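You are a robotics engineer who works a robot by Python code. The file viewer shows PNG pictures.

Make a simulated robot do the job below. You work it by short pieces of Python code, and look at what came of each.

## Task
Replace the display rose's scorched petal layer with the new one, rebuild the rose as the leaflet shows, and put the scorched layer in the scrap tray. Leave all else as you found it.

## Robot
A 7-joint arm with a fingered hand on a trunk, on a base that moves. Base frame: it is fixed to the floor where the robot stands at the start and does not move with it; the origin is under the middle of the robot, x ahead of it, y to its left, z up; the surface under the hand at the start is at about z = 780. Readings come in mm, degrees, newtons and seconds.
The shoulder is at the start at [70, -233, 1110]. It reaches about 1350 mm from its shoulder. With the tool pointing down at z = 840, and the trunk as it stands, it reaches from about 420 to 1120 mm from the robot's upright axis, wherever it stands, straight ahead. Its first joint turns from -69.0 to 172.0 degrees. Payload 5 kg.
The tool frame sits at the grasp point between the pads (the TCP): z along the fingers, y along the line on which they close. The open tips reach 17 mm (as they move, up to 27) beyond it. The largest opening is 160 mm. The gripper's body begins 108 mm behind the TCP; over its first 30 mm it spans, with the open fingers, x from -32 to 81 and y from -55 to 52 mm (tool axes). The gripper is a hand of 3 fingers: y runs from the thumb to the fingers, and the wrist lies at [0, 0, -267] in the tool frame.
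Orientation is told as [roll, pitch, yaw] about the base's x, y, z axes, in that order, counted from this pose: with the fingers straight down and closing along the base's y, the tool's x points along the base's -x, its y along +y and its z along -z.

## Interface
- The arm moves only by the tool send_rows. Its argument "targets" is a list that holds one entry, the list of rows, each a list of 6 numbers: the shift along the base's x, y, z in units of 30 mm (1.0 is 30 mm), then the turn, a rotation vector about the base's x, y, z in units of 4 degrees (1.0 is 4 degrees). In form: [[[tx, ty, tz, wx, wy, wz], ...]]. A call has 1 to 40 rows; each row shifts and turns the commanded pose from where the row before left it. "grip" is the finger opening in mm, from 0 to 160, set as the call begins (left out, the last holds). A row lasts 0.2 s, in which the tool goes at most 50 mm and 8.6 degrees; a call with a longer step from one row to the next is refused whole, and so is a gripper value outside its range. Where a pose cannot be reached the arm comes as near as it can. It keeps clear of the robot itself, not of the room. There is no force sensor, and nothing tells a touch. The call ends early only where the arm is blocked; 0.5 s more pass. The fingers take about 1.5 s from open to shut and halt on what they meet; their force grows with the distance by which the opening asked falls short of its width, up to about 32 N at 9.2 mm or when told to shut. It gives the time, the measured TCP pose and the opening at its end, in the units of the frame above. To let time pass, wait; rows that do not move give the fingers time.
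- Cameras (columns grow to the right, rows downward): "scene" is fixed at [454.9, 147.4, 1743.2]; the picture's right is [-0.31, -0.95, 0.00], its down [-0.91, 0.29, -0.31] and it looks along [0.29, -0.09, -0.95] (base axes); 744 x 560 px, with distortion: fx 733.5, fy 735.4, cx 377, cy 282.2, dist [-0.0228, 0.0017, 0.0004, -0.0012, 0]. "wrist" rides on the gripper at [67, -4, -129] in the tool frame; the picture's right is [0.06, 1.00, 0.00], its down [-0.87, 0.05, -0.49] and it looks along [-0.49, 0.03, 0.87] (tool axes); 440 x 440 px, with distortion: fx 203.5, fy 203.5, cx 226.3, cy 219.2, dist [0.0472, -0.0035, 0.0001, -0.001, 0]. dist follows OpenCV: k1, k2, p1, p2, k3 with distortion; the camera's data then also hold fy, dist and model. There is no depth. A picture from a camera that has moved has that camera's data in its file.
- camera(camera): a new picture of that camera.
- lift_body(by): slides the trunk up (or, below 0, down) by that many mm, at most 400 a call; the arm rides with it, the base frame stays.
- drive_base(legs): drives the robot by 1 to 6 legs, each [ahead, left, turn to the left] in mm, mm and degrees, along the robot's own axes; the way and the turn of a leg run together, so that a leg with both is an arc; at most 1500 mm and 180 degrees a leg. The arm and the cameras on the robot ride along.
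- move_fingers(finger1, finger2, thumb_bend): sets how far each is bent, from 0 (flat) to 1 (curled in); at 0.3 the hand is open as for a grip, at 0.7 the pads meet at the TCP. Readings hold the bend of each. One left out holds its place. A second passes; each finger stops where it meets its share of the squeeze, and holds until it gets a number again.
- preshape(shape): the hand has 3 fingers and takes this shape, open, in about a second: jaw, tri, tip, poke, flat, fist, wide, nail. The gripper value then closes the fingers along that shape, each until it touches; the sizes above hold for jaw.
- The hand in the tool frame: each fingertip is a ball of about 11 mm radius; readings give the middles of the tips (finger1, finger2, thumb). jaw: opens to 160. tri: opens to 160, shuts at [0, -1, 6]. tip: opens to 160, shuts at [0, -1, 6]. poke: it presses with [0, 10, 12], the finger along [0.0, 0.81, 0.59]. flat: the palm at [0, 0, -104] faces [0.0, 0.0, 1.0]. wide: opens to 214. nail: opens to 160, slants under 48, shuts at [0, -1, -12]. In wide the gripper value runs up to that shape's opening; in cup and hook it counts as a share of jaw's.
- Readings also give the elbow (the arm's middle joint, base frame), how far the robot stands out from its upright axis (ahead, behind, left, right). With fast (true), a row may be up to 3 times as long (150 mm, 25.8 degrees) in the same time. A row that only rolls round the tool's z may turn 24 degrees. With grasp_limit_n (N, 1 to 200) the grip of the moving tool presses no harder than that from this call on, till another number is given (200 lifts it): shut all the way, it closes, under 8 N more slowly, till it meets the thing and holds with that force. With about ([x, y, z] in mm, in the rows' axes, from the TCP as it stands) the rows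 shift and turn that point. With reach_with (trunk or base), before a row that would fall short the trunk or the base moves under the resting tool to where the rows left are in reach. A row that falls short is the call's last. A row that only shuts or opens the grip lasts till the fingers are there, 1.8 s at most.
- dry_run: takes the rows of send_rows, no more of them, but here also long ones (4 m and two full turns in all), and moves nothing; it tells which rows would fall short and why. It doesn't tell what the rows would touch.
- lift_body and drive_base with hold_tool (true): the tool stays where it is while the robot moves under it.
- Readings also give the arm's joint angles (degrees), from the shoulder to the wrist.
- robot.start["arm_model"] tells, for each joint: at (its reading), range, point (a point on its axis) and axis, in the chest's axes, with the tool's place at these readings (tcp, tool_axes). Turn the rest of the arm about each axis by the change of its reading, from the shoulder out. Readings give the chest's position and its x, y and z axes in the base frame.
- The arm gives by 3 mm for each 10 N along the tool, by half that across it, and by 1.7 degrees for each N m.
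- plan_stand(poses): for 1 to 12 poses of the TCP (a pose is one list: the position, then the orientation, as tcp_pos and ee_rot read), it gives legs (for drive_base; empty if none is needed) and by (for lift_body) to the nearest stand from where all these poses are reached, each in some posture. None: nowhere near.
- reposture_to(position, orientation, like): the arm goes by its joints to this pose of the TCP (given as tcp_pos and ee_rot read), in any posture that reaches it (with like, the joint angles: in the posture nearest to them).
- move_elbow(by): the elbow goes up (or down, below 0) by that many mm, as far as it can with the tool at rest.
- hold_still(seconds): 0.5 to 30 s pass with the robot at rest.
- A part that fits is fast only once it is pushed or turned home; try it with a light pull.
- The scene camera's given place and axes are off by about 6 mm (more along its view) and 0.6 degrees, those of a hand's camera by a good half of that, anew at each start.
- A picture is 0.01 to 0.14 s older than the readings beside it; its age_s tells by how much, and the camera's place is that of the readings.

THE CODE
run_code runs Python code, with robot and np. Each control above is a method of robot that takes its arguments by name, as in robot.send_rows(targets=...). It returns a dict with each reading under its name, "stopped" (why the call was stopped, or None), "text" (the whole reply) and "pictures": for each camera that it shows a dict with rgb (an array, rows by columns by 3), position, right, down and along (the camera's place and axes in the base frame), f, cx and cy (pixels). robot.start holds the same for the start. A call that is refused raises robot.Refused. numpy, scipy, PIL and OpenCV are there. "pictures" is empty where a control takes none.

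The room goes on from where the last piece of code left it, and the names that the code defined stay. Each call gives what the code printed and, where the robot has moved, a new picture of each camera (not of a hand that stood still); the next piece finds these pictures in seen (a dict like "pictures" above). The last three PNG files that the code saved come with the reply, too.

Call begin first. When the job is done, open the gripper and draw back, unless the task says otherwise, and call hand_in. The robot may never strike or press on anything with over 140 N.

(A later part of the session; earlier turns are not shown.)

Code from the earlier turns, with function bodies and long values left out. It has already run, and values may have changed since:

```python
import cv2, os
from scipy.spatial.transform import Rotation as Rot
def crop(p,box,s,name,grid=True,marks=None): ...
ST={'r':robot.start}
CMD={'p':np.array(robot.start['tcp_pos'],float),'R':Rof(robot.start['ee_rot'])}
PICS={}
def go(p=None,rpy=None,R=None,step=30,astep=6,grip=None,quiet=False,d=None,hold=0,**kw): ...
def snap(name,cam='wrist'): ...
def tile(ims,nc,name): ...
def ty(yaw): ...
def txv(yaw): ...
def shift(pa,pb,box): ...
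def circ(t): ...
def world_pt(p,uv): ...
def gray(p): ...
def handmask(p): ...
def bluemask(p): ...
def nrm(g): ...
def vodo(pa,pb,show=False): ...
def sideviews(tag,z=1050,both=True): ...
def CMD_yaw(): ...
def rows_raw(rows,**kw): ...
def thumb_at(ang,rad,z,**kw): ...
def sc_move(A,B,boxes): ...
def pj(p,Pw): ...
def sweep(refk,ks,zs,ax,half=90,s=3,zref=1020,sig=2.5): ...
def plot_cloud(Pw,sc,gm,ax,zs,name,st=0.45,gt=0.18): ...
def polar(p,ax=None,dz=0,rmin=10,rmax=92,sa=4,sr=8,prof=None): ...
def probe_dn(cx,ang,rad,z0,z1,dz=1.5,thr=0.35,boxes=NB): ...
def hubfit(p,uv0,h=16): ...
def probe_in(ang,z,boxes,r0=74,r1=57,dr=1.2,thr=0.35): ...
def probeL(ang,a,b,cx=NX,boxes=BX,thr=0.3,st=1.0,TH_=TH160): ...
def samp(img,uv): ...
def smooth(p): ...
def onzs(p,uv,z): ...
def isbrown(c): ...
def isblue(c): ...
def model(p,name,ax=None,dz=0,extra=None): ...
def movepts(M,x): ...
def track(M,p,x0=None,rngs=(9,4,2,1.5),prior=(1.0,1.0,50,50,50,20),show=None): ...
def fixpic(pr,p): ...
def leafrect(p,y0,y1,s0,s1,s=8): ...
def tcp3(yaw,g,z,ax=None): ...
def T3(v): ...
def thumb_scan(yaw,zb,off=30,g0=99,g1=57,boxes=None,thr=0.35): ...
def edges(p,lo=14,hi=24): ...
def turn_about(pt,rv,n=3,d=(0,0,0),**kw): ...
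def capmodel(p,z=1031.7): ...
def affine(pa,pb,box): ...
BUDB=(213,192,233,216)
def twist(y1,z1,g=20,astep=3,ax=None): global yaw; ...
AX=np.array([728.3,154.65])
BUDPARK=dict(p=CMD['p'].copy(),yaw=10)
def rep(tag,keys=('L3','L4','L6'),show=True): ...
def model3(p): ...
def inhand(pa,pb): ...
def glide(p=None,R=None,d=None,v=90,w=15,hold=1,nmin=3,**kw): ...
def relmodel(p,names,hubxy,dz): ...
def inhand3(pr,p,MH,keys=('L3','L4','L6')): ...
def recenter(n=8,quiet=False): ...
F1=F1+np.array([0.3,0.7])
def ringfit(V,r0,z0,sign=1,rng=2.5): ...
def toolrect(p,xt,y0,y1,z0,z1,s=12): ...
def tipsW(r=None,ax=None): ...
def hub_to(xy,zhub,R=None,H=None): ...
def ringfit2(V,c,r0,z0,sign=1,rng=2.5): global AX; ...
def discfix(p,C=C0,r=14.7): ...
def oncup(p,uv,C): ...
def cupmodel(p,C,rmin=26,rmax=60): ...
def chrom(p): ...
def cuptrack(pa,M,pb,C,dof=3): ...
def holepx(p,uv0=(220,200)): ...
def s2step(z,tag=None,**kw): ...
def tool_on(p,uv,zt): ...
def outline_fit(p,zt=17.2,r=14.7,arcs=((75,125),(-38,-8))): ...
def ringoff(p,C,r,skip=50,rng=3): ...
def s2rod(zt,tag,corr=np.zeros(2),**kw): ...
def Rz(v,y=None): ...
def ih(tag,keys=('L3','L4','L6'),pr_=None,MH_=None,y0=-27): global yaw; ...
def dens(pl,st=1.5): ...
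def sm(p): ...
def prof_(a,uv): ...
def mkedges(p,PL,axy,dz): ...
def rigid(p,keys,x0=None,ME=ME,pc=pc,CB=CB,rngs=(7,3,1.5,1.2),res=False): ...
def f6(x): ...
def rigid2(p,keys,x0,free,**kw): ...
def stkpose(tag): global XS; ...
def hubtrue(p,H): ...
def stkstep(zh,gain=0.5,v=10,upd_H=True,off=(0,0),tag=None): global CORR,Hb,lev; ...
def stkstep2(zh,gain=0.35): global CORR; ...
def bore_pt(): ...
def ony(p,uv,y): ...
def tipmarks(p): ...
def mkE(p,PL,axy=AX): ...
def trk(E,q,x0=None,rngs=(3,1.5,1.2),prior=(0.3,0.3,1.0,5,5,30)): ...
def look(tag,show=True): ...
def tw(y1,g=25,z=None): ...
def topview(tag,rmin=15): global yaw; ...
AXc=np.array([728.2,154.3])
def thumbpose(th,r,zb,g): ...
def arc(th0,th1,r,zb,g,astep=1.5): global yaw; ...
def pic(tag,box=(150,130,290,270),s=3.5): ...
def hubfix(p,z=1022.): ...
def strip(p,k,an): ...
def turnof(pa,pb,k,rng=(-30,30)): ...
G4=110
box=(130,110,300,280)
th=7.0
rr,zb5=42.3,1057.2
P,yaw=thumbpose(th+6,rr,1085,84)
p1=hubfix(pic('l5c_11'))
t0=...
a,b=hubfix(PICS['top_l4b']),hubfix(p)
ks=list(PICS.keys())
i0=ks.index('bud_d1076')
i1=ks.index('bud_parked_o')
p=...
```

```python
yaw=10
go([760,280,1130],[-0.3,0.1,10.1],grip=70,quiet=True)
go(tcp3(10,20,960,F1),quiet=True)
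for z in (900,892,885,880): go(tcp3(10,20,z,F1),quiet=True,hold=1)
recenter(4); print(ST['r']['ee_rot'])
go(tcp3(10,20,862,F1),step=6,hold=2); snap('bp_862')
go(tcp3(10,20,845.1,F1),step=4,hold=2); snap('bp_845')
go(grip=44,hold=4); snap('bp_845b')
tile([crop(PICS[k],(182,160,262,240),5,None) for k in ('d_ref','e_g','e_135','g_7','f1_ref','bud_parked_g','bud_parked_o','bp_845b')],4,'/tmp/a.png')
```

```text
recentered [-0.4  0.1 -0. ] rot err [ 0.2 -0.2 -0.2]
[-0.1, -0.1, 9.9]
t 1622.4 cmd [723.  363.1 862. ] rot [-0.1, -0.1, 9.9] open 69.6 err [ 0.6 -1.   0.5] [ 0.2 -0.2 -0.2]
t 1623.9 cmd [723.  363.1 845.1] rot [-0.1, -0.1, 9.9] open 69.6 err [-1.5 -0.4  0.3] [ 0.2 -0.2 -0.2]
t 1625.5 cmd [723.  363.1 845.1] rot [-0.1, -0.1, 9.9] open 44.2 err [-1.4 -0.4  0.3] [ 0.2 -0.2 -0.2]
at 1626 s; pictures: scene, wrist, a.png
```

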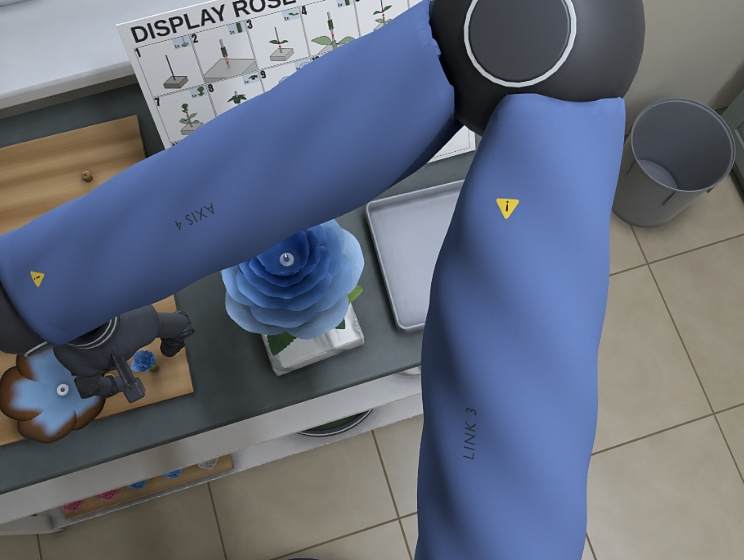

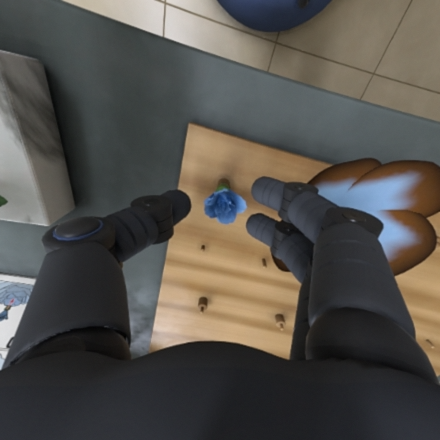

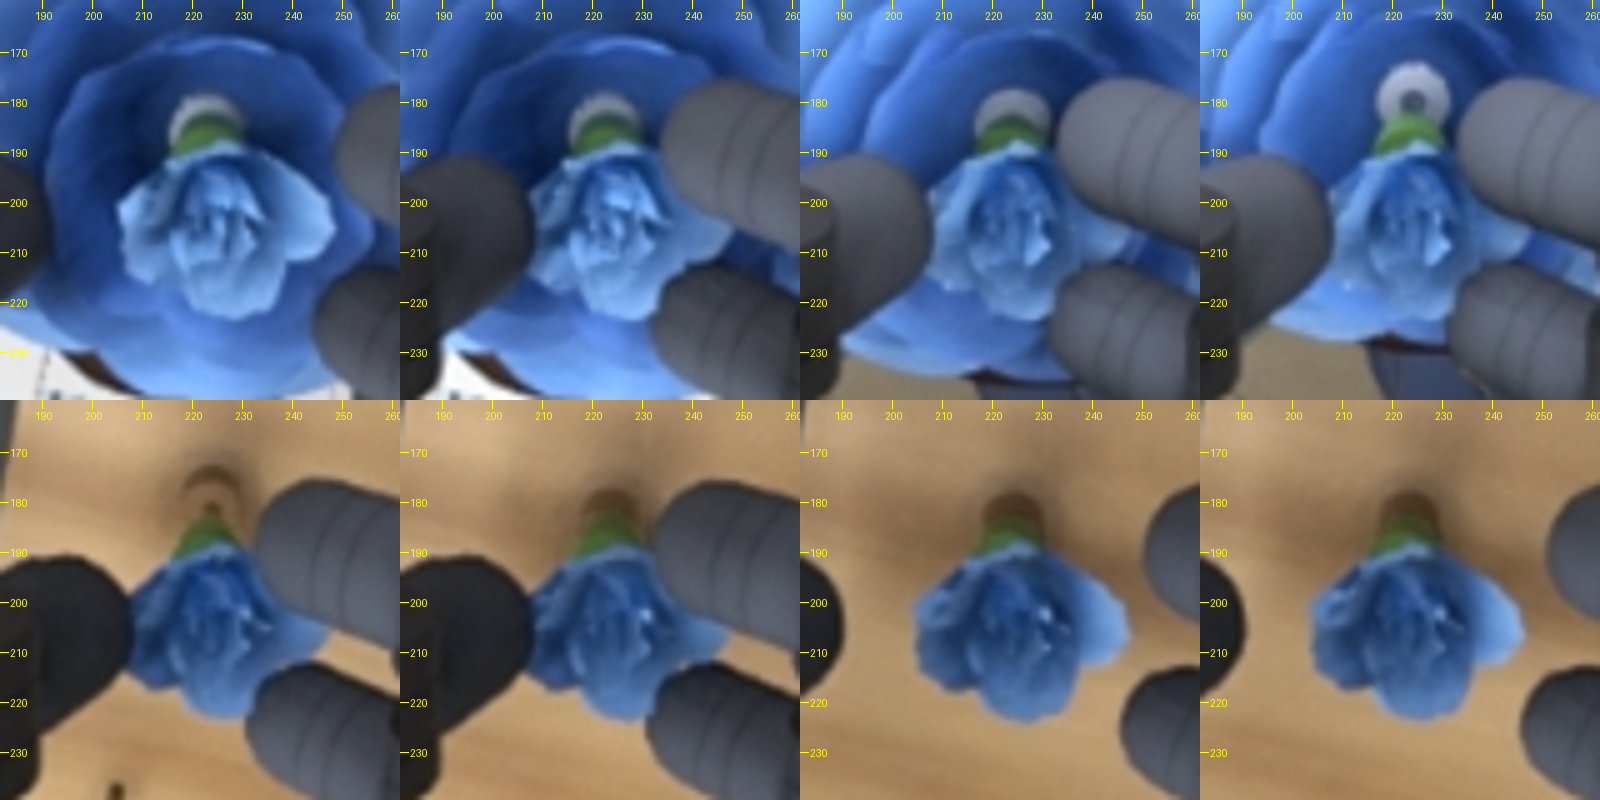

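```python
BB=(203,184,250,226)
print(affine(PICS['bud_parked_o'],PICS['bp_845b'],BB), vodo(PICS['bud_parked_o'],PICS['bp_845b'])[0], PICS['bud_parked_o']['cp'],CMD['p'])
def relpose(pa,pb):
    e=vodo(pa,pb)[0]; return pb['cp']+e[:3]-pa['cp'],e[3:]
for it in range(4):
    p=snap('bp_al%d'%it); d,r_=relpose(PICS['bud_parked_o'],p); s=affine(PICS['bud_parked_o'],p,BB); print('hand rel. to stored',d.round(2),r_.round(2),'bud px',s)
    if np.abs(s[:2]).max()<0.45: break
    dy=s[0]*0.75; dx=s[1]*0.8
    go(d=dy*np.r_[ty(10)[:2],0]-dx*np.r_[txv(10),0],hold=2,quiet=True)
```

```text
[-0.7 -0.1 -0.7  1. ] [-1.1 -0.1 -1.4  0.5 -0.2 -0. ] [722.7 362.4 842.4] [723.  363.1 845.1]
hand rel. to stored [-0.7  0.5  1.3] [ 0.5 -0.2 -0. ] bud px [-0.7 -0.1 -0.7  1. ]
hand rel. to stored [-0.8 -0.2  1.1] [ 0.5 -0.2 -0. ] bud px [-0.2  0.1 -0.3  1. ]
at 1626 s; pictures: scene, wrist
```

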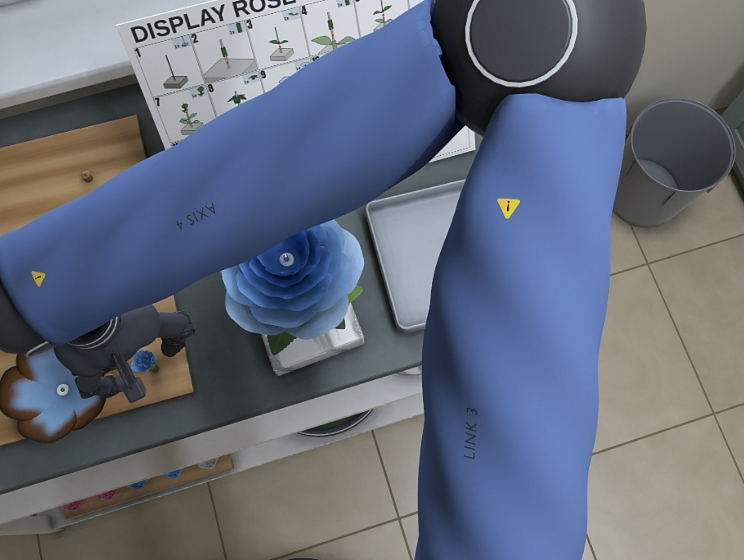

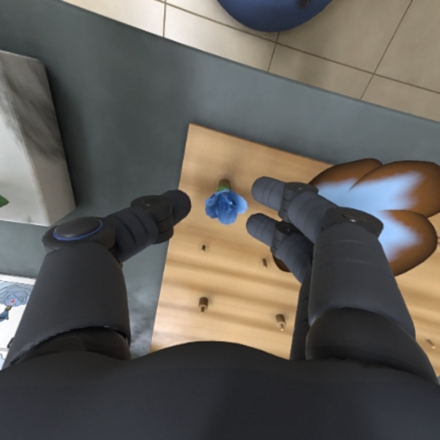

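```python
go(d=[0.5,0.1,-0.7],hold=2,quiet=True); p=snap('bp_al9'); print(relpose(PICS['bud_parked_o'],p),affine(PICS['bud_parked_o'],p,BB))
ims=[]
def bud(tag,ref='bud_parked_g'):
    p=snap(tag); print(tag,'z %.1f'%CMD['p'][2],'op',ST['r']['opening'],p['tips'][:,1],'bud px',affine(PICS[ref],p,BUDB),'cap',shift(PICS[ref],p,(216,180,231,192)).round(2)); ims.append(crop(p,(192,165,256,232),6,None)); return p
for g,F in ((30,3),(25,3),(21,3),(17,5),(13,8)):
    go(grip=g,hold=4,quiet=True,grasp_limit_n=F); bud('bp_g%d'%g)
go(grip=10,hold=4,quiet=True,grasp_limit_n=11); bud('bp_g10')
for dz in (2,3,4,6):
    go(d=[0,0,dz],hold=1,quiet=True); bud('bp_l%g'%CMD['p'][2])
tile(ims[2:],4,'/tmp/a.png')
```

```text
(array([-0.5,  0.4,  0.8]), array([ 0.4, -0.2, -0. ])) [-0.5 -0.  -0.5  1. ]
bp_g30 z 844.4 op 30.2 [ 25.3  25.3 -27.9] bud px [-0.8 -0.1  0.6  0.9] cap [-0.7 -0.5  1. ]
bp_g25 z 844.4 op 25.5 [ 22.8  22.8 -25.1] bud px [-0.8 -0.1  0.7  0.9] cap [-0.7 -0.4  1. ]
bp_g21 z 844.4 op 22.9 [ 20.6  20.9 -22.8] bud px [-0.2  0.1  0.4  0.9] cap [-0.1 -0.1  1. ]
bp_g17 z 844.4 op 20.5 [ 19.9  20.9 -21.3] bud px [-0.1  0.1  0.5  0.9] cap [-0.1 -0.2  1. ]
bp_g13 z 844.4 op 20.1 [ 19.9  19.9 -21.3] bud px [0.1 0.1 0.9 1. ] cap [-0.2 -0.1  1. ]
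bp_g10 z 844.4 op 19.2 [ 19.9  19.9 -19.8] bud px [0.4 0.1 0.3 1. ] cap [-0.2 -0.3  1. ]
bp_l846.4 z 846.4 op 19.2 [ 19.9  19.9 -19.8] bud px [0.4 0.1 0.4 1. ] cap [-0.3 -0.3  1. ]
bp_l849.4 z 849.4 op 19.2 [ 19.9  19.9 -19.8] bud px [0.4 0.  0.5 0.9] cap [ 0.5 -0.4  1. ]
bp_l853.4 z 853.4 op 19.2 [ 19.9  19.9 -19.8] bud px [0.4 0.1 0.  0.9] cap [ 0.4 -0.4  0.8]
bp_l859.4 z 859.4 op 19.2 [ 19.9  19.9 -19.8] bud px [0.4 0.1 0.  0.9] cap [-0.8  0.1  0.7]
at 1638 s; pictures: scene, wrist, a.png
```

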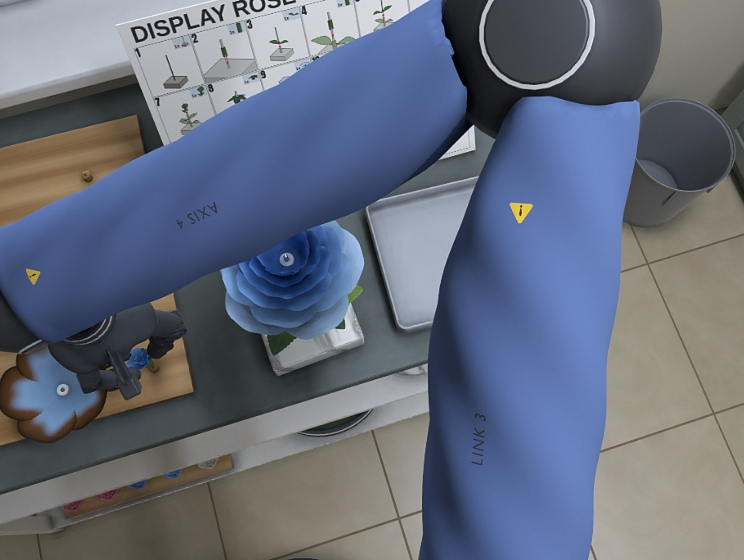

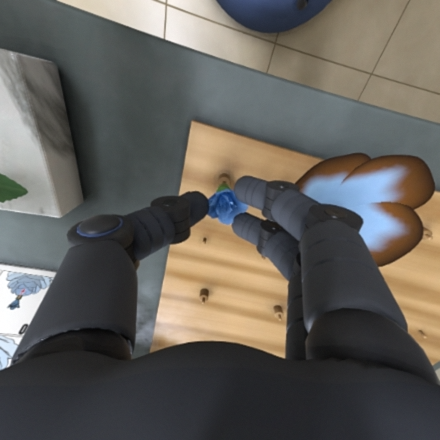

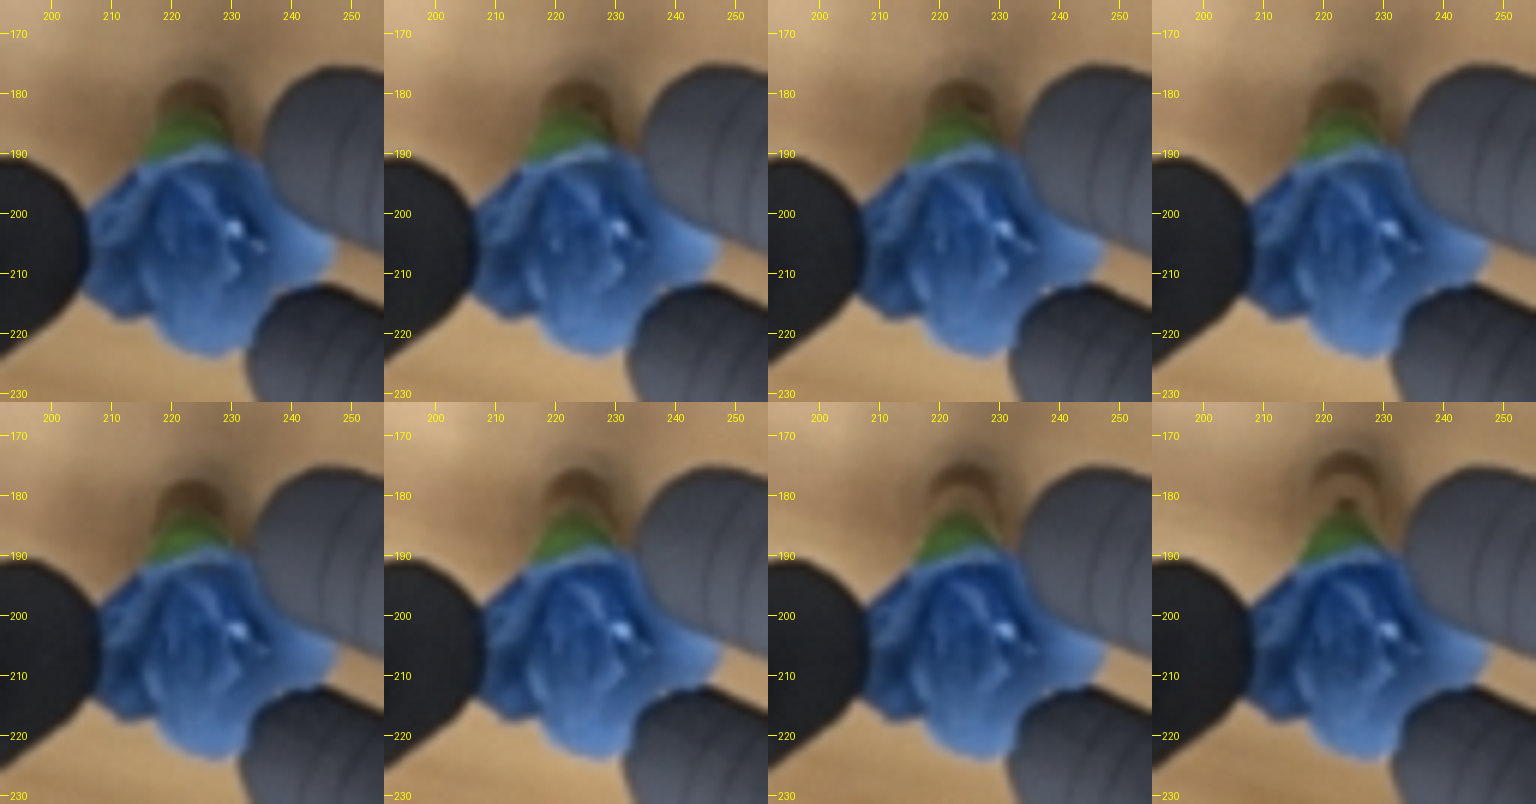

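```python
def ringtool(p,zh=1022.,r=7.3,dz=0):
    off,rr,n=ringoff(p,[AX[0],AX[1],zh+dz],r,skip=75); X=np.r_[AX+off,zh+dz]; return ((X-p['cp'])@p['cR']).round(2),round(rr,2),n
def capfit(p):
    a=p['rgb'][176:194,210:238].astype(np.float32); a=cv2.resize(a,None,fx=8,fy=8,interpolation=cv2.INTER_CUBIC); g=(a[...,1]-(a[...,0]+a[...,2])/2)/(a.sum(-1)+20)
    m=g>0.5*np.percentile(g,97); ys,xs=np.nonzero(m); top=np.array([ys[xs==x].min() for x in np.unique(xs)]); xx=np.unique(xs); k=top<top.min()+28
    c=np.polyfit(xx[k],top[k],2); x0=-c[1]/2/c[0]; return np.array([210+(x0+.5)/8-.5,176+(np.polyval(c,x0))/8-.5]).round(2)
for k in ('d_ref','e_g','e_135','f_2','g_0','g_1','g_2','g_3','g_5','g_7'):
    p=PICS[k]
    try: print(k,ringtool(p),capfit(p))
    except Exception as e: print(k,e)
for k in ('f1_ref','bud_parked_g','bp_g10','bp_l859.4'): print(k,capfit(PICS[k]))
glide(d=[0,0,60],v=60); glide([722,350,1135],v=110)
yaw=-8.2; glide(tcp3(yaw,20,1135,AXc),R=Rot.from_euler('z',-18.2,degrees=True).as_matrix()@CMD['R'],v=110)
for z in (1115,1105,1098,1093): go(tcp3(yaw,20,z,AXc),quiet=True,hold=1,step=8)
recenter(4); print(ST['r']['ee_rot'])
go(tcp3(yaw,20,1090,AXc),hold=2); ims=[]; p=bud('br_1090'); print(ringtool(p),capfit(p))
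tile([crop(PICS[k],(192,160,256,232),8,None) for k in ('g_7','br_1090')],2,'/tmp/a.png')
```

```text
d_ref (array([ 0.3,  1.9, 49.5]), np.float64(7.3), np.int64(0)) [223.4 182.9]
e_g (array([ 0.3,  1.9, 49.5]), np.float64(7.3), np.int64(0)) [223. 183.]
e_135 (array([-0.2,  2.2, 53.2]), np.float64(7.3), np.int64(0)) [223.9 183.3]
f_2 (array([-0.2,  2.2, 56.8]), np.float64(7.3), np.int64(0)) [223.8 182.8]
g_0 (array([-0.2,  2.2, 58.3]), np.float64(7.3), np.int64(0)) [223.7 182.9]
g_1 (array([-0.2,  2.2, 59.8]), np.float64(7.3), np.int64(0)) [223.8 182.7]
g_2 (array([-0.2,  2.2, 61.3]), np.float64(7.3), np.int64(0)) [223.8 182.7]
g_3 (array([-0.2,  2.2, 62.8]), np.float64(7.3), np.int64(0)) [223.9 182.6]
g_5 (array([-0.2,  2.2, 65.8]), np.float64(7.3), np.int64(0)) [223.8 182.4]
g_7 (array([-0.2,  2.2, 68.8]), np.float64(7.3), np.int64(0)) [223.7 182.2]
f1_ref [223.4 183.3]
bud_parked_g [223.8 182.9]
bp_g10 [223.5 183.3]
bp_l859.4 [223.4 183.3]
recentered [ 0.2 -0.2 -0.8] rot err [ 0.2 -0.  -0.1]
[-0.1, 0.1, -8.2]
t 1651.3 cmd [ 727.9  152.4 1090. ] rot [-0.1, 0.1, -8.2] open 19.5 err [-0.1  0.4 -0.2] [ 0.2 -0.  -0.1]
br_1090 z 1090.0 op 19.5 [ 19.9  19.9 -20.3] bud px [0.8 0.2 1.1 0.7] cap [11.1 -4.3  0.7]
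(array([-0.2,  2.6, 68. ]), np.float64(7.3), np.int64(0)) [222.9 184.5]
at 1651 s; pictures: scene, wrist, a.png
```

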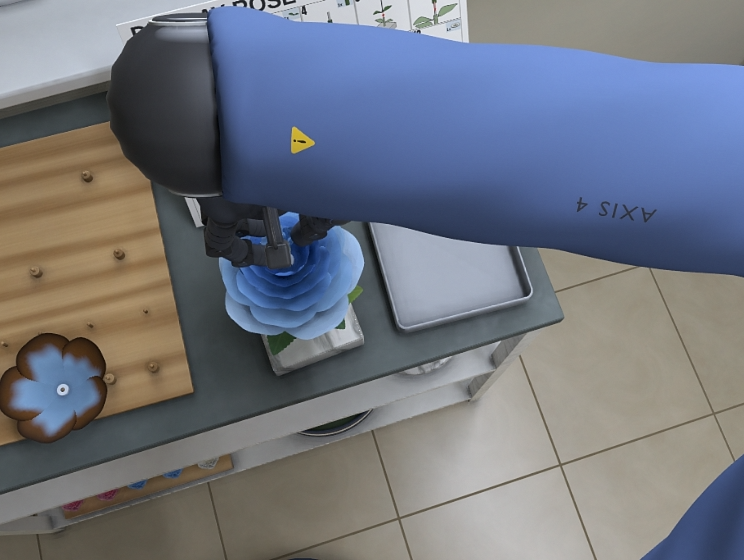

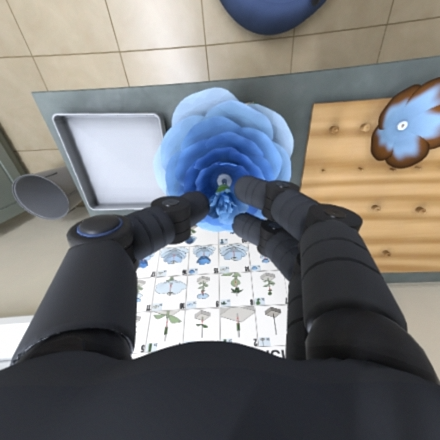

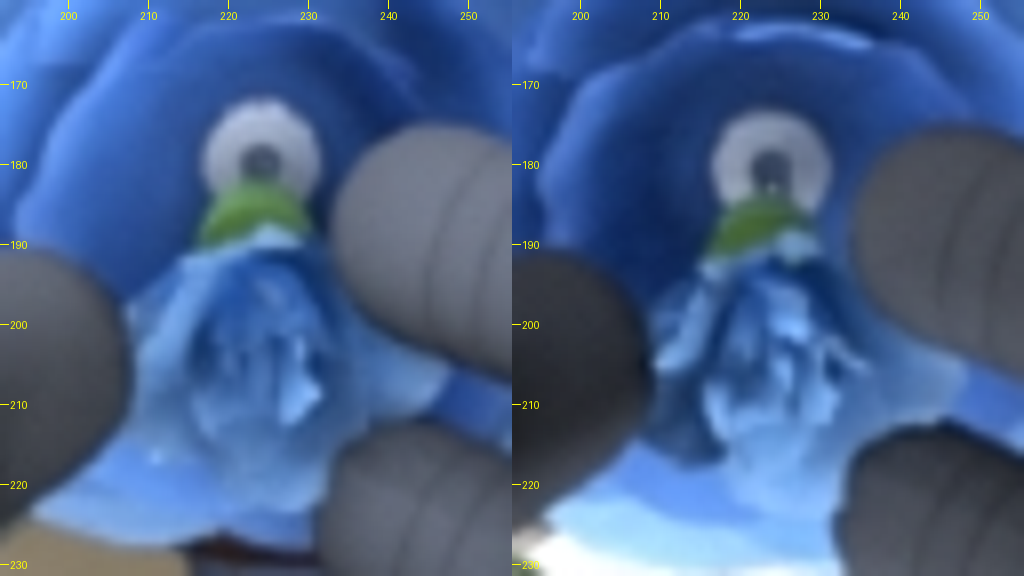

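```python
def ringoff2(p,C,r,skip=75,rng=3):
    th=np.radians(np.arange(0,360,6)); C=np.array(C,float); c=C.copy()
    d=p['position'][:2]-C[:2]; a0=np.arctan2(-d[1],-d[0]); th=th[np.abs((th-a0+np.pi)%(2*np.pi)-np.pi)>np.radians(skip)]
    for it in range(4):
        P=lambda rr: pj(p,np.c_[c[0]+rr*np.cos(th),c[1]+rr*np.sin(th),c[2]+0*th])
        uv=P(r); nn=P(r+1)-uv; sc=np.linalg.norm(nn,axis=1); nn/=sc[:,None]
        ss=np.arange(-rng,rng+.01,0.1); a_=samp(p['rgb'].astype(np.float32),uv[:,None]+ss[None,:,None]*nn[:,None])[...,0]
        g=-(a_[:,10:]-a_[:,:-10]); ok=(g.max(1)>10); w=np.clip(g-0.6*g.max(1,keepdims=True),0,None); s_=(w*(ss[10:]+ss[:-10])/2).sum(1)/(w.sum(1)+1e-9)/sc
        x=np.linalg.lstsq(np.c_[np.cos(th),np.sin(th)][ok],s_[ok],rcond=None)[0]; c[:2]+=x[:2]
    return c[:2]-C[:2],ok.sum()
def ringtool(p,zh=1022.,dz=0):
    off,n=ringoff2(p,[AX[0],AX[1],zh-dz],7.4); X=np.r_[AX+off,zh-dz]; return ((X-p['cp'])@p['cR']).round(2),n
def captool(p,zt=47.): 
    X=tool_on(p,capfit(p),zt); return X[:2].round(2)
for k in ('d_ref','e_g','e_55','e_135','f_0','f_2','g_0','g_1','g_2','g_3','g_5','g_7','br_1090'):
    p=PICS[k]; rt=ringtool(p,dz=0.6 if k!='br_1090' else 0); ct=captool(p); print(k,p['cp'][2].round(1),p['tcp'][2],rt,ct,'cap-ring',(ct-rt[0][:2]).round(2))
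tile([crop(PICS[k],(208,168,240,200),12,None,marks=[capfit(PICS[k])]) for k in ('e_g','e_135','g_0','g_3','g_7','bp_l859.4','br_1090')],4,'/tmp/a.png')
```

```text
d_ref 1071.5 1071.2 (array([ 0.8,  1.5, 50.1]), np.int64(35)) [5.1 1.6] cap-ring [4.3 0.1]
e_g 1071.5 1071.0 (array([ 0.7,  1.1, 50.1]), np.int64(35)) [4.9 1.3] cap-ring [4.2 0.2]
e_55 1073.2 1073.3 (array([ 1.4,  2.4, 51.8]), np.int64(35)) [5.5 2.4] cap-ring [4.1 0. ]
e_135 1075.2 1076.7 (array([ 0.9,  2.6, 53.8]), np.int64(35)) [4.7 2.2] cap-ring [ 3.8 -0.4]
f_0 1076.4 1077.8 (array([ 0.9,  2.5, 55. ]), np.int64(35)) [5.  1.9] cap-ring [ 4.1 -0.6]
f_2 1078.8 1079.7 (array([ 0.8,  2.1, 57.4]), np.int64(35)) [5.2 2. ] cap-ring [ 4.3 -0.1]
g_0 1080.3 1082.1 (array([ 0.9,  2.5, 58.9]), np.int64(35)) [5.1 2. ] cap-ring [ 4.2 -0.5]
g_1 1081.8 1083.8 (array([ 0.5,  1.8, 60.4]), np.int64(35)) [5.3 2. ] cap-ring [4.8 0.2]
g_2 1083.3 1086.3 (array([ 1. ,  2.4, 61.9]), np.int64(35)) [5.3 2. ] cap-ring [ 4.4 -0.4]
g_3 1084.8 1086.7 (array([ 0.5,  2.3, 63.4]), np.int64(35)) [5.4 2.1] cap-ring [ 4.9 -0.2]
g_5 1087.8 1089.3 (array([ 1.5,  1.6, 66.4]), np.int64(35)) [5.6 2. ] cap-ring [4.1 0.4]
g_7 1090.8 1091.2 (array([ 1. ,  2.6, 69.4]), np.int64(35)) [5.7 1.9] cap-ring [ 4.7 -0.7]
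br_1090 1090.0 1089.8 (array([ 0.3,  2.3, 68. ]), np.int64(35)) [3.5 1.3] cap-ring [ 3.3 -1. ]
at 1651 s; pictures: a.png
```

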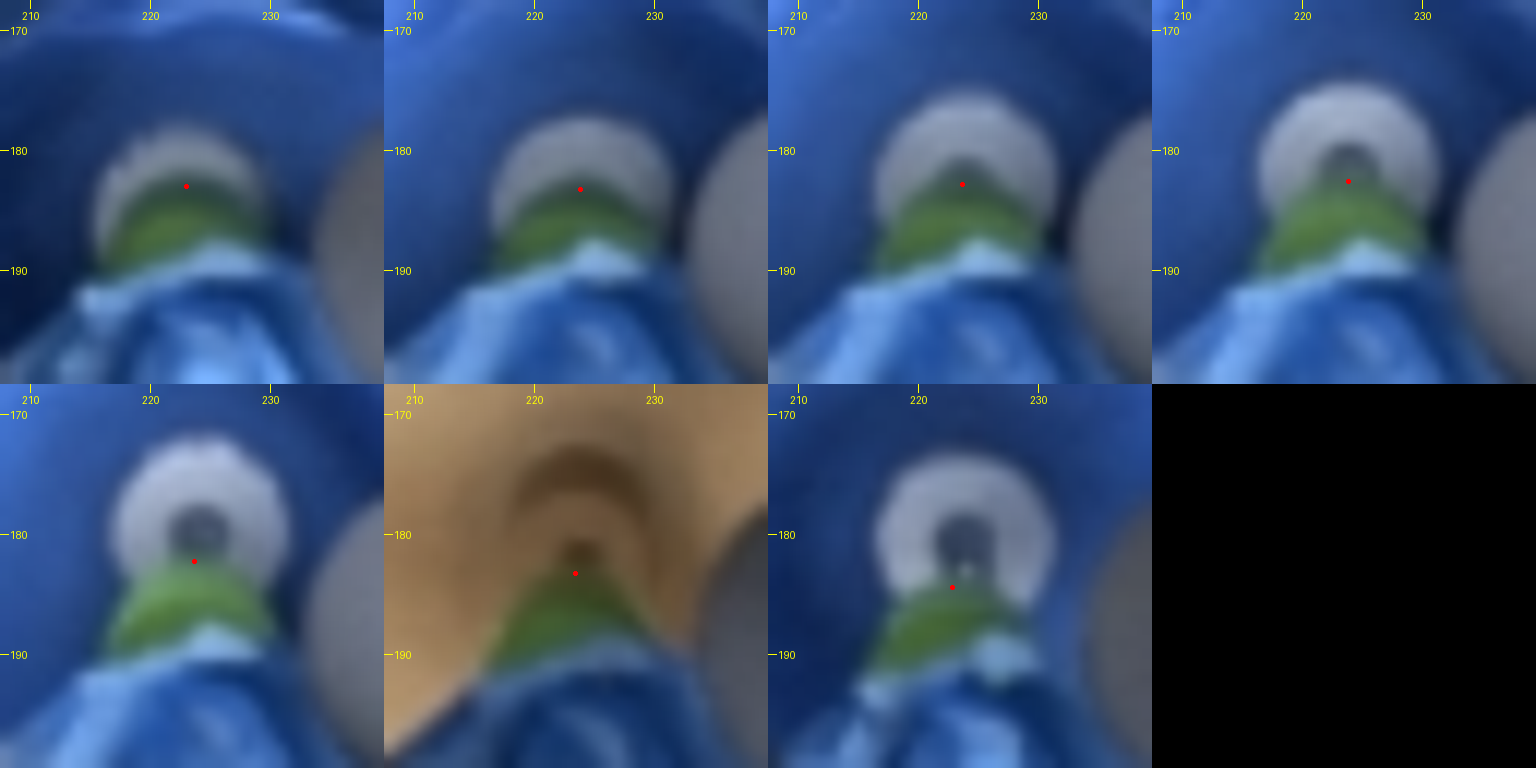

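```python
TG=np.array([4.55,-0.15])
def caperr(p):
    off,n=ringoff2(p,[AX[0],AX[1],1022.],7.4); ring=AX+off; cw=p['cp']+p['cR']@np.r_[captool(p),47.]; d=cw[:2]-ring
    return np.array([d@txv(yaw),d@ty(yaw)[:2]])-TG
dw=1.1*txv(yaw)+0.5*ty(yaw)[:2]; rv=np.degrees([dw[1]/47,-dw[0]/47,0]); print(rv)
go(R=Rot.from_rotvec(rv,degrees=True).as_matrix()@CMD['R'],d=np.r_[0.2*txv(yaw)+0.35*ty(yaw)[:2],-2],hold=2,quiet=True)
ims=[]; pref=None
def budstep(z,gain=0.6,tag=None,d=(0,0)):
    global pref,ERR
    go([CMD['p'][0]+d[0],CMD['p'][1]+d[1],z],hold=2,quiet=True,step=3); p=snap(tag or 'br_%g'%z)
    if pref is None: pref=p
    ERR=caperr(p); e=vodo(pref,p)[0]
    print('z %.1f'%z,'caperr',ERR.round(2),'cap px',capfit(p),'top',affine(pref,p,BUDB),'vo',e.round(2),'op',ST['r']['opening'],ST['r']['tcp_pos'][2])
    ims.append(crop(p,(200,165,250,228),6,None)); return -gain*(ERR[0]*txv(yaw)+ERR[1]*ty(yaw)[:2])
c=budstep(1087)
for z in (1085.5,1084,1083): c=budstep(z,d=c)
tile(ims,4,'/tmp/a.png')
```

```text
[0.8 1.2 0. ]
z 1087.0 caperr [0.4 0.2] cap px [223.  184.2] top [0.  0.1 0.3 1. ] vo [ 0. -0.  0.  0.  0.  0.] op 19.5 1085.9
z 1085.5 caperr [-0.1  0.2] cap px [223.  184.2] top [0.  0.1 0.4 1. ] vo [ 0.5  0.1  0.   0.   0.  -0. ] op 19.5 1085.1
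z 1084.0 caperr [-0.6 -0.7] cap px [223.  184.4] top [0.  0.1 0.5 1. ] vo [ 0.7 -0.7  0.2  0.   0.   0. ] op 19.5 1083.6
z 1083.0 caperr [ 0.3 -0.1] cap px [223.  184.4] top [0.  0.1 0.5 1. ] vo [-0.  -0.4  0.8 -0.  -0.   0. ] op 19.5 1084.2
at 1655 s; pictures: scene, wrist, a.png
```

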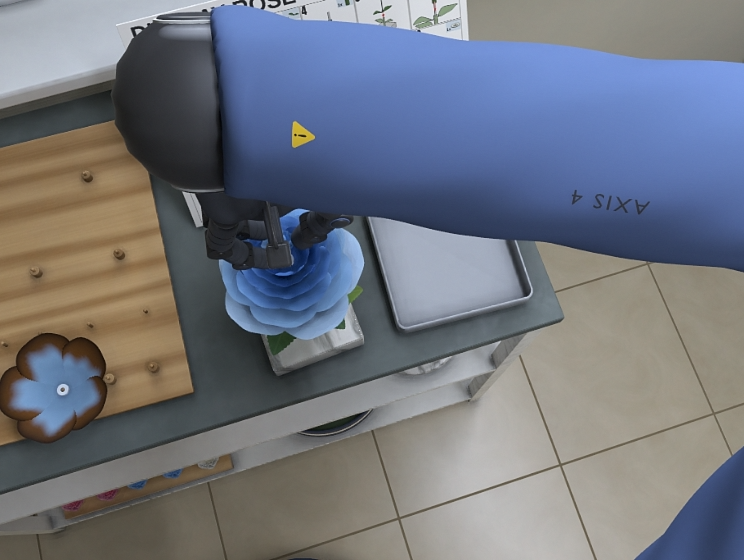

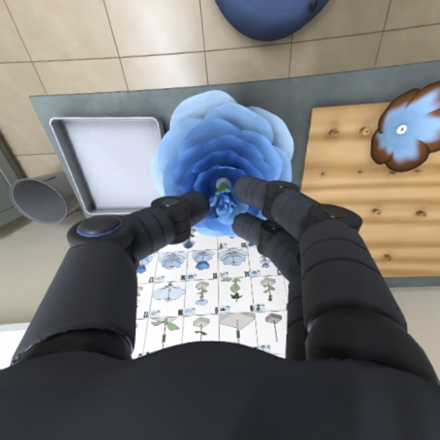

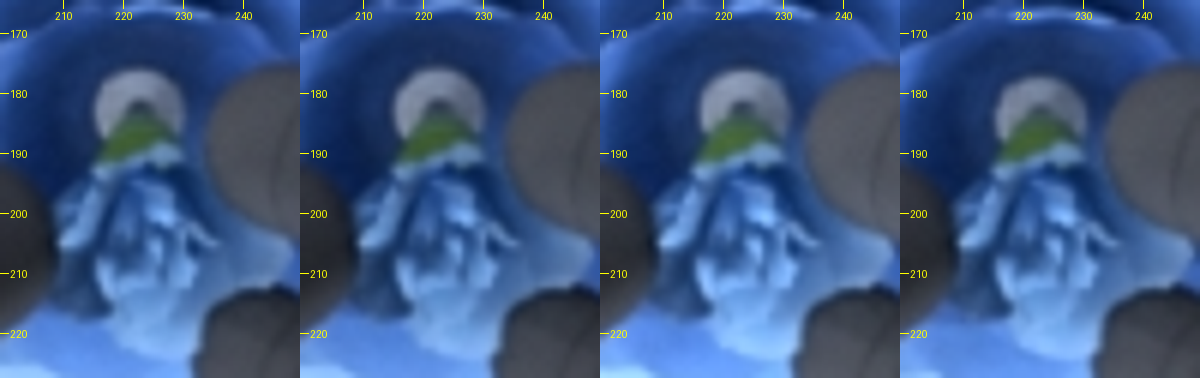

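```python
ims=[]
for z in (1082,1081,1080,1079,1078,1077):
    c=budstep(z,gain=0.3,d=c*0.5)
    e=vodo(pref,PICS['br_%g'%z])[0]
    if e[2]>1.5: print('resistance'); break
tile(ims,6,'/tmp/a.png')
```

```text
z 1082.0 caperr [-0.1  0. ] cap px [223.1 184.4] top [0.  0.1 0.3 1. ] vo [ 0.5 -0.4  0.3 -0.   0.  -0. ] op 19.4 1081.4
z 1081.0 caperr [0.8 0.6] cap px [223.2 184.1] top [-0.2  0.1 -0.3  1. ] vo [-0.3 -0.1  0.1  0.  -0.   0. ] op 19.4 1081.2
z 1080.0 caperr [0.1 0.6] cap px [223.2 184.1] top [-0.2  0.1 -0.2  1. ] vo [ 0.3  0.1  0.7 -0.   0.   0. ] op 19.4 1080.0
z 1079.0 caperr [ 0.4 -0.1] cap px [223.2 183.9] top [-0.2  0.1 -0.1  1. ] vo [ 0.2 -0.5  0.1 -0.   0.   0. ] op 19.4 1078.6
z 1078.0 caperr [-0.  -0.1] cap px [223.1 184.1] top [-0.2  0.1 -0.1  1. ] vo [ 0.3 -0.1  0.5 -0.   0.   0. ] op 19.4 1078.2
z 1077.0 caperr [ 0.1 -0.1] cap px [223.  183.8] top [-0.2  0.1 -0.1  1. ] vo [ 0.6 -0.2  0.2 -0.   0.  -0. ] op 19.4 1078.0
at 1659 s; pictures: scene, wrist, a.png
```

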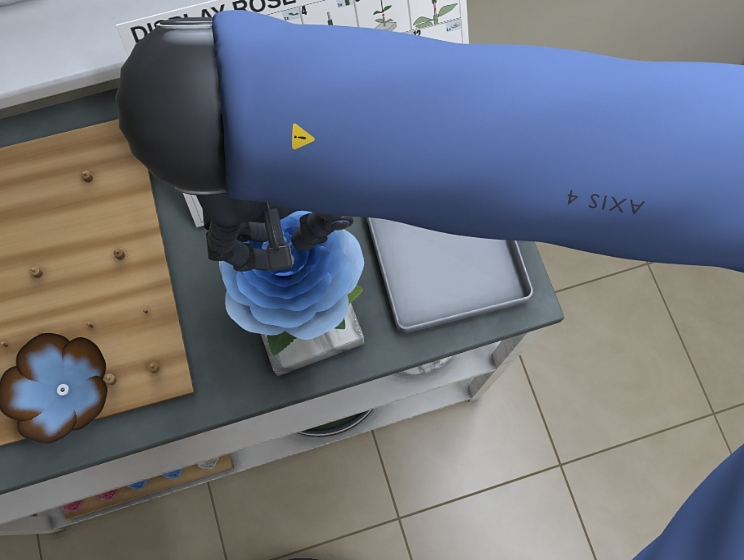

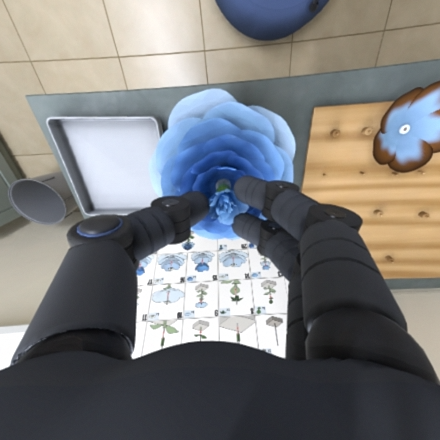

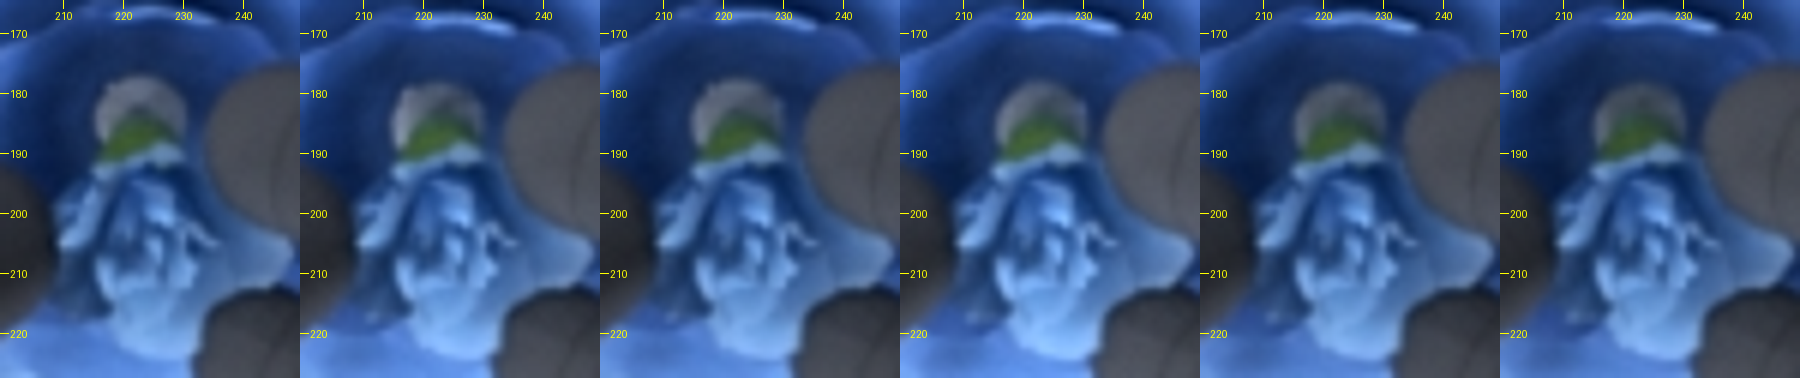

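```python
ims=[]
for z in (1076,1075,1074,1073,1072):
    c=budstep(z,gain=0.0)
    e=vodo(pref,PICS['br_%g'%z])[0]
    if e[2]>2.6: print('resistance'); break
tile(ims,6,'/tmp/a.png')
```

```text
z 1076.0 caperr [0.2 0. ] cap px [222.7 184.2] top [-0.2  0.2  0.2  1. ] vo [ 0.2  0.   0.2 -0.   0.   0. ] op 19.4 1074.9
z 1075.0 caperr [-0.1  0.1] cap px [223.1 184.8] top [-0.1  0.2  0.4  1. ] vo [-0.4 -0.3  0.4 -0.  -0.   0. ] op 19.4 1075.9
z 1074.0 caperr [-0.3  0.2] cap px [223.  184.1] top [-0.2  0.2  0.1  1. ] vo [ 0.4 -0.2  1.  -0.  -0.   0. ] op 19.4 1074.1
z 1073.0 caperr [-0.6  0.2] cap px [223.1 184.6] top [-0.2  0.3  0.1  1. ] vo [ 0.  -0.3  1.8 -0.  -0.   0. ] op 19.4 1073.8
z 1072.0 caperr [-0.7  0.2] cap px [223.1 184. ] top [-0.2  0.4  0.1  1. ] vo [ 0.6 -0.4  2.2  0.  -0.   0. ] op 19.3 1073.5
at 1663 s; pictures: scene, wrist, a.png
```

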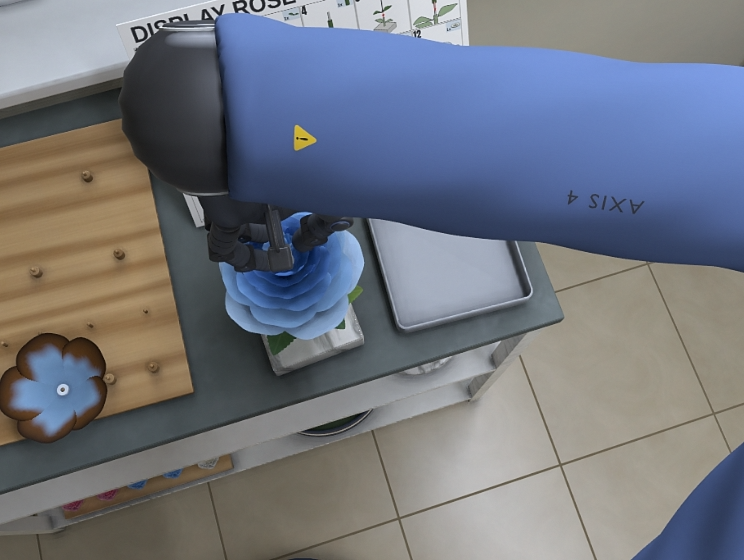

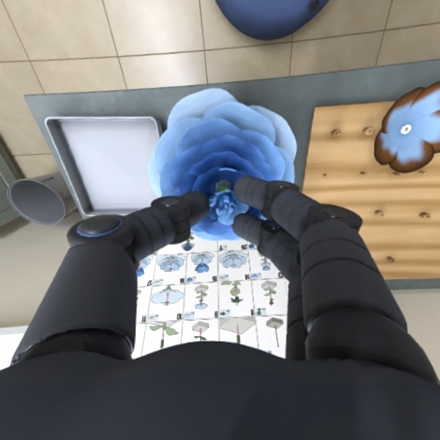

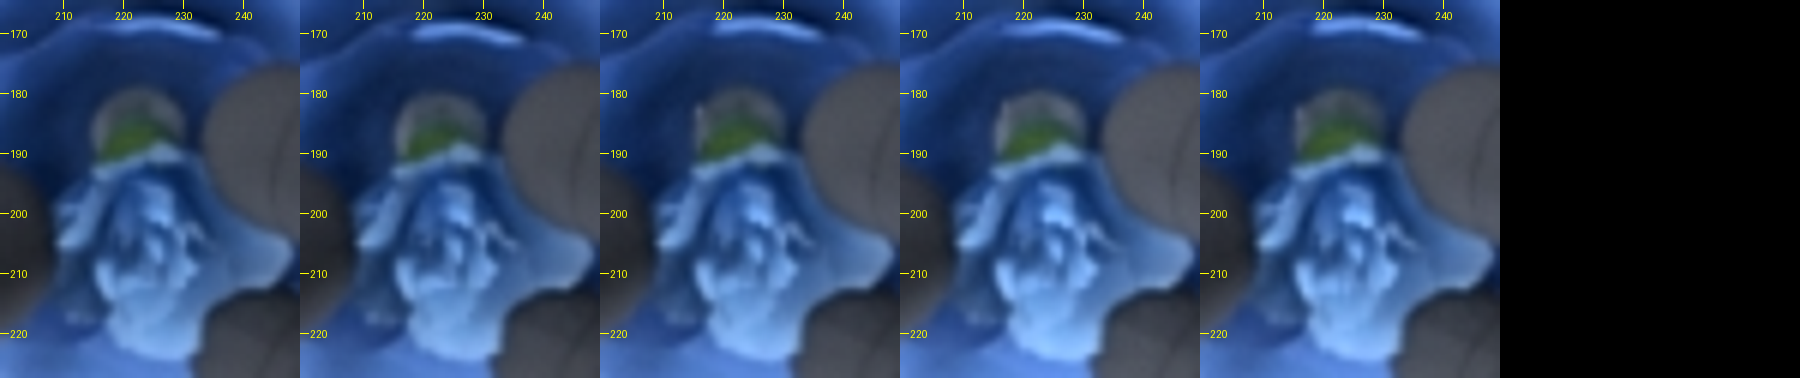

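```python
ims=[]
for z in (1071,1070,1069,1068):
    c=budstep(z,gain=0.0)
    p=PICS['br_%g'%z]; e=vodo(pref,p)[0]; s=affine(pref,p,BUDB); print('    true z',round(z+e[2]-0.3,2),'force',round((e[2]-0.3)*3.3,1),p['tips'][:,1:].ravel())
    if s[1]>1.3 or e[2]>4.6: break
tile(ims,4,'/tmp/a.png')
```

```text
z 1071.0 caperr [-0.9  0.1] cap px [223.1 184.5] top [-0.2  0.4  0.2  1. ] vo [ 0.4 -0.3  2.5 -0.  -0.   0. ] op 19.3 1071.4
    true z 1073.15 force 7.1 [ 19.9   6.2  19.9   6.4 -20.3   4.6]
z 1070.0 caperr [-1.   0.2] cap px [222.9 184.8] top [-0.2  0.5 -0.3  1. ] vo [-0.  -0.1  2.6  0.  -0.1  0. ] op 19.8 1071.2
    true z 1072.29 force 7.5 [ 18.5   5.4  19.9   6.4 -20.3   4.6]
z 1069.0 caperr [-1.2  0.2] cap px [223.1 184.6] top [-0.2  0.6  0.1  1. ] vo [ 0.2 -0.5  3.2  0.1 -0.1  0. ] op 19.8 1070.8
    true z 1071.86 force 9.4 [ 18.5   5.4  19.9   6.4 -20.3   4.6]
z 1068.0 caperr [-1.2  0.2] cap px [222.8 184.7] top [-0.4  0.5 -0.6  1. ] vo [ 0.3 -0.1  2.5  0.1 -0.   0.1] op 18.7 1070.3
    true z 1070.25 force 7.4 [ 18.5   5.4  18.8   5.1 -19.7   3.7]
at 1666 s; pictures: scene, wrist, a.png
```

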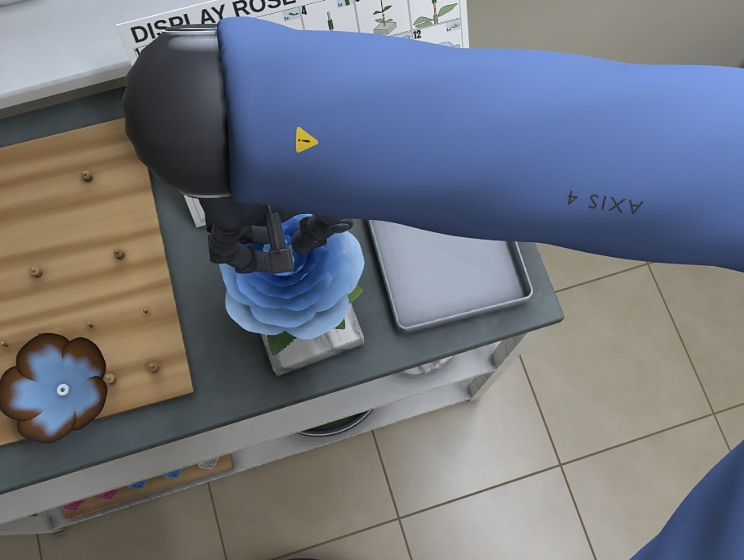

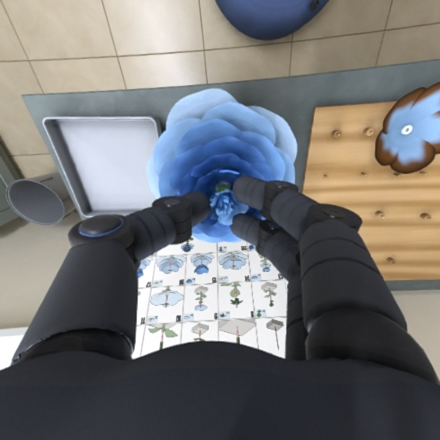

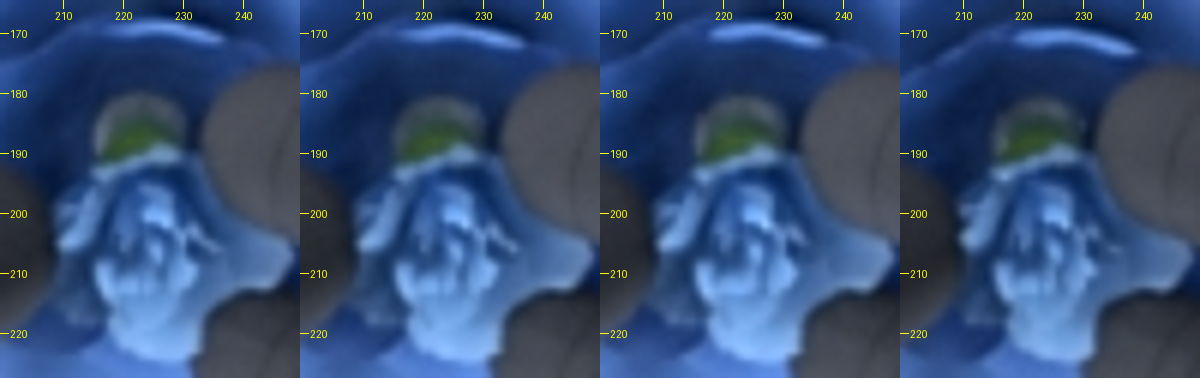

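```python
c=budstep(1070.5,gain=0,tag='br_unl')
go(grip=24,hold=3,quiet=True,grasp_limit_n=11); snap('br_o24')
go(d=[0,0,3],hold=1,quiet=True); go(grip=40,hold=3,quiet=True,grasp_limit_n=200); snap('br_o40')
go(d=[0,0,12],step=4,quiet=True); go(d=[0,0,25],quiet=True)
sideviews('q',both=False); yaw=0
a,b=PICS['v90'],PICS['v90_q']; e=vodo(a,b)[0]; print(e)
tile([crop(x,(160,170,290,250),6,None) for x in (a,b,PICS['v90_p'],PICS['v90_g'])],2,'/tmp/a.png')
tile([crop(x,(180,130,270,215),8,None) for x in (PICS['u90'],PICS['u90_q'])],2,'/tmp/b.png')
```

```text
z 1070.5 caperr [-0.8  0.5] cap px [223.  184.4] top [ 0.   0.2 -0.6  1. ] vo [ 0.5 -0.5  0.4  0.3  0.   0.1] op 19.5 1070.7
[-0.6  1.4 -0.   0.5  0.4  0.1]
at 1685 s; pictures: scene, wrist, a.png, b.png
```

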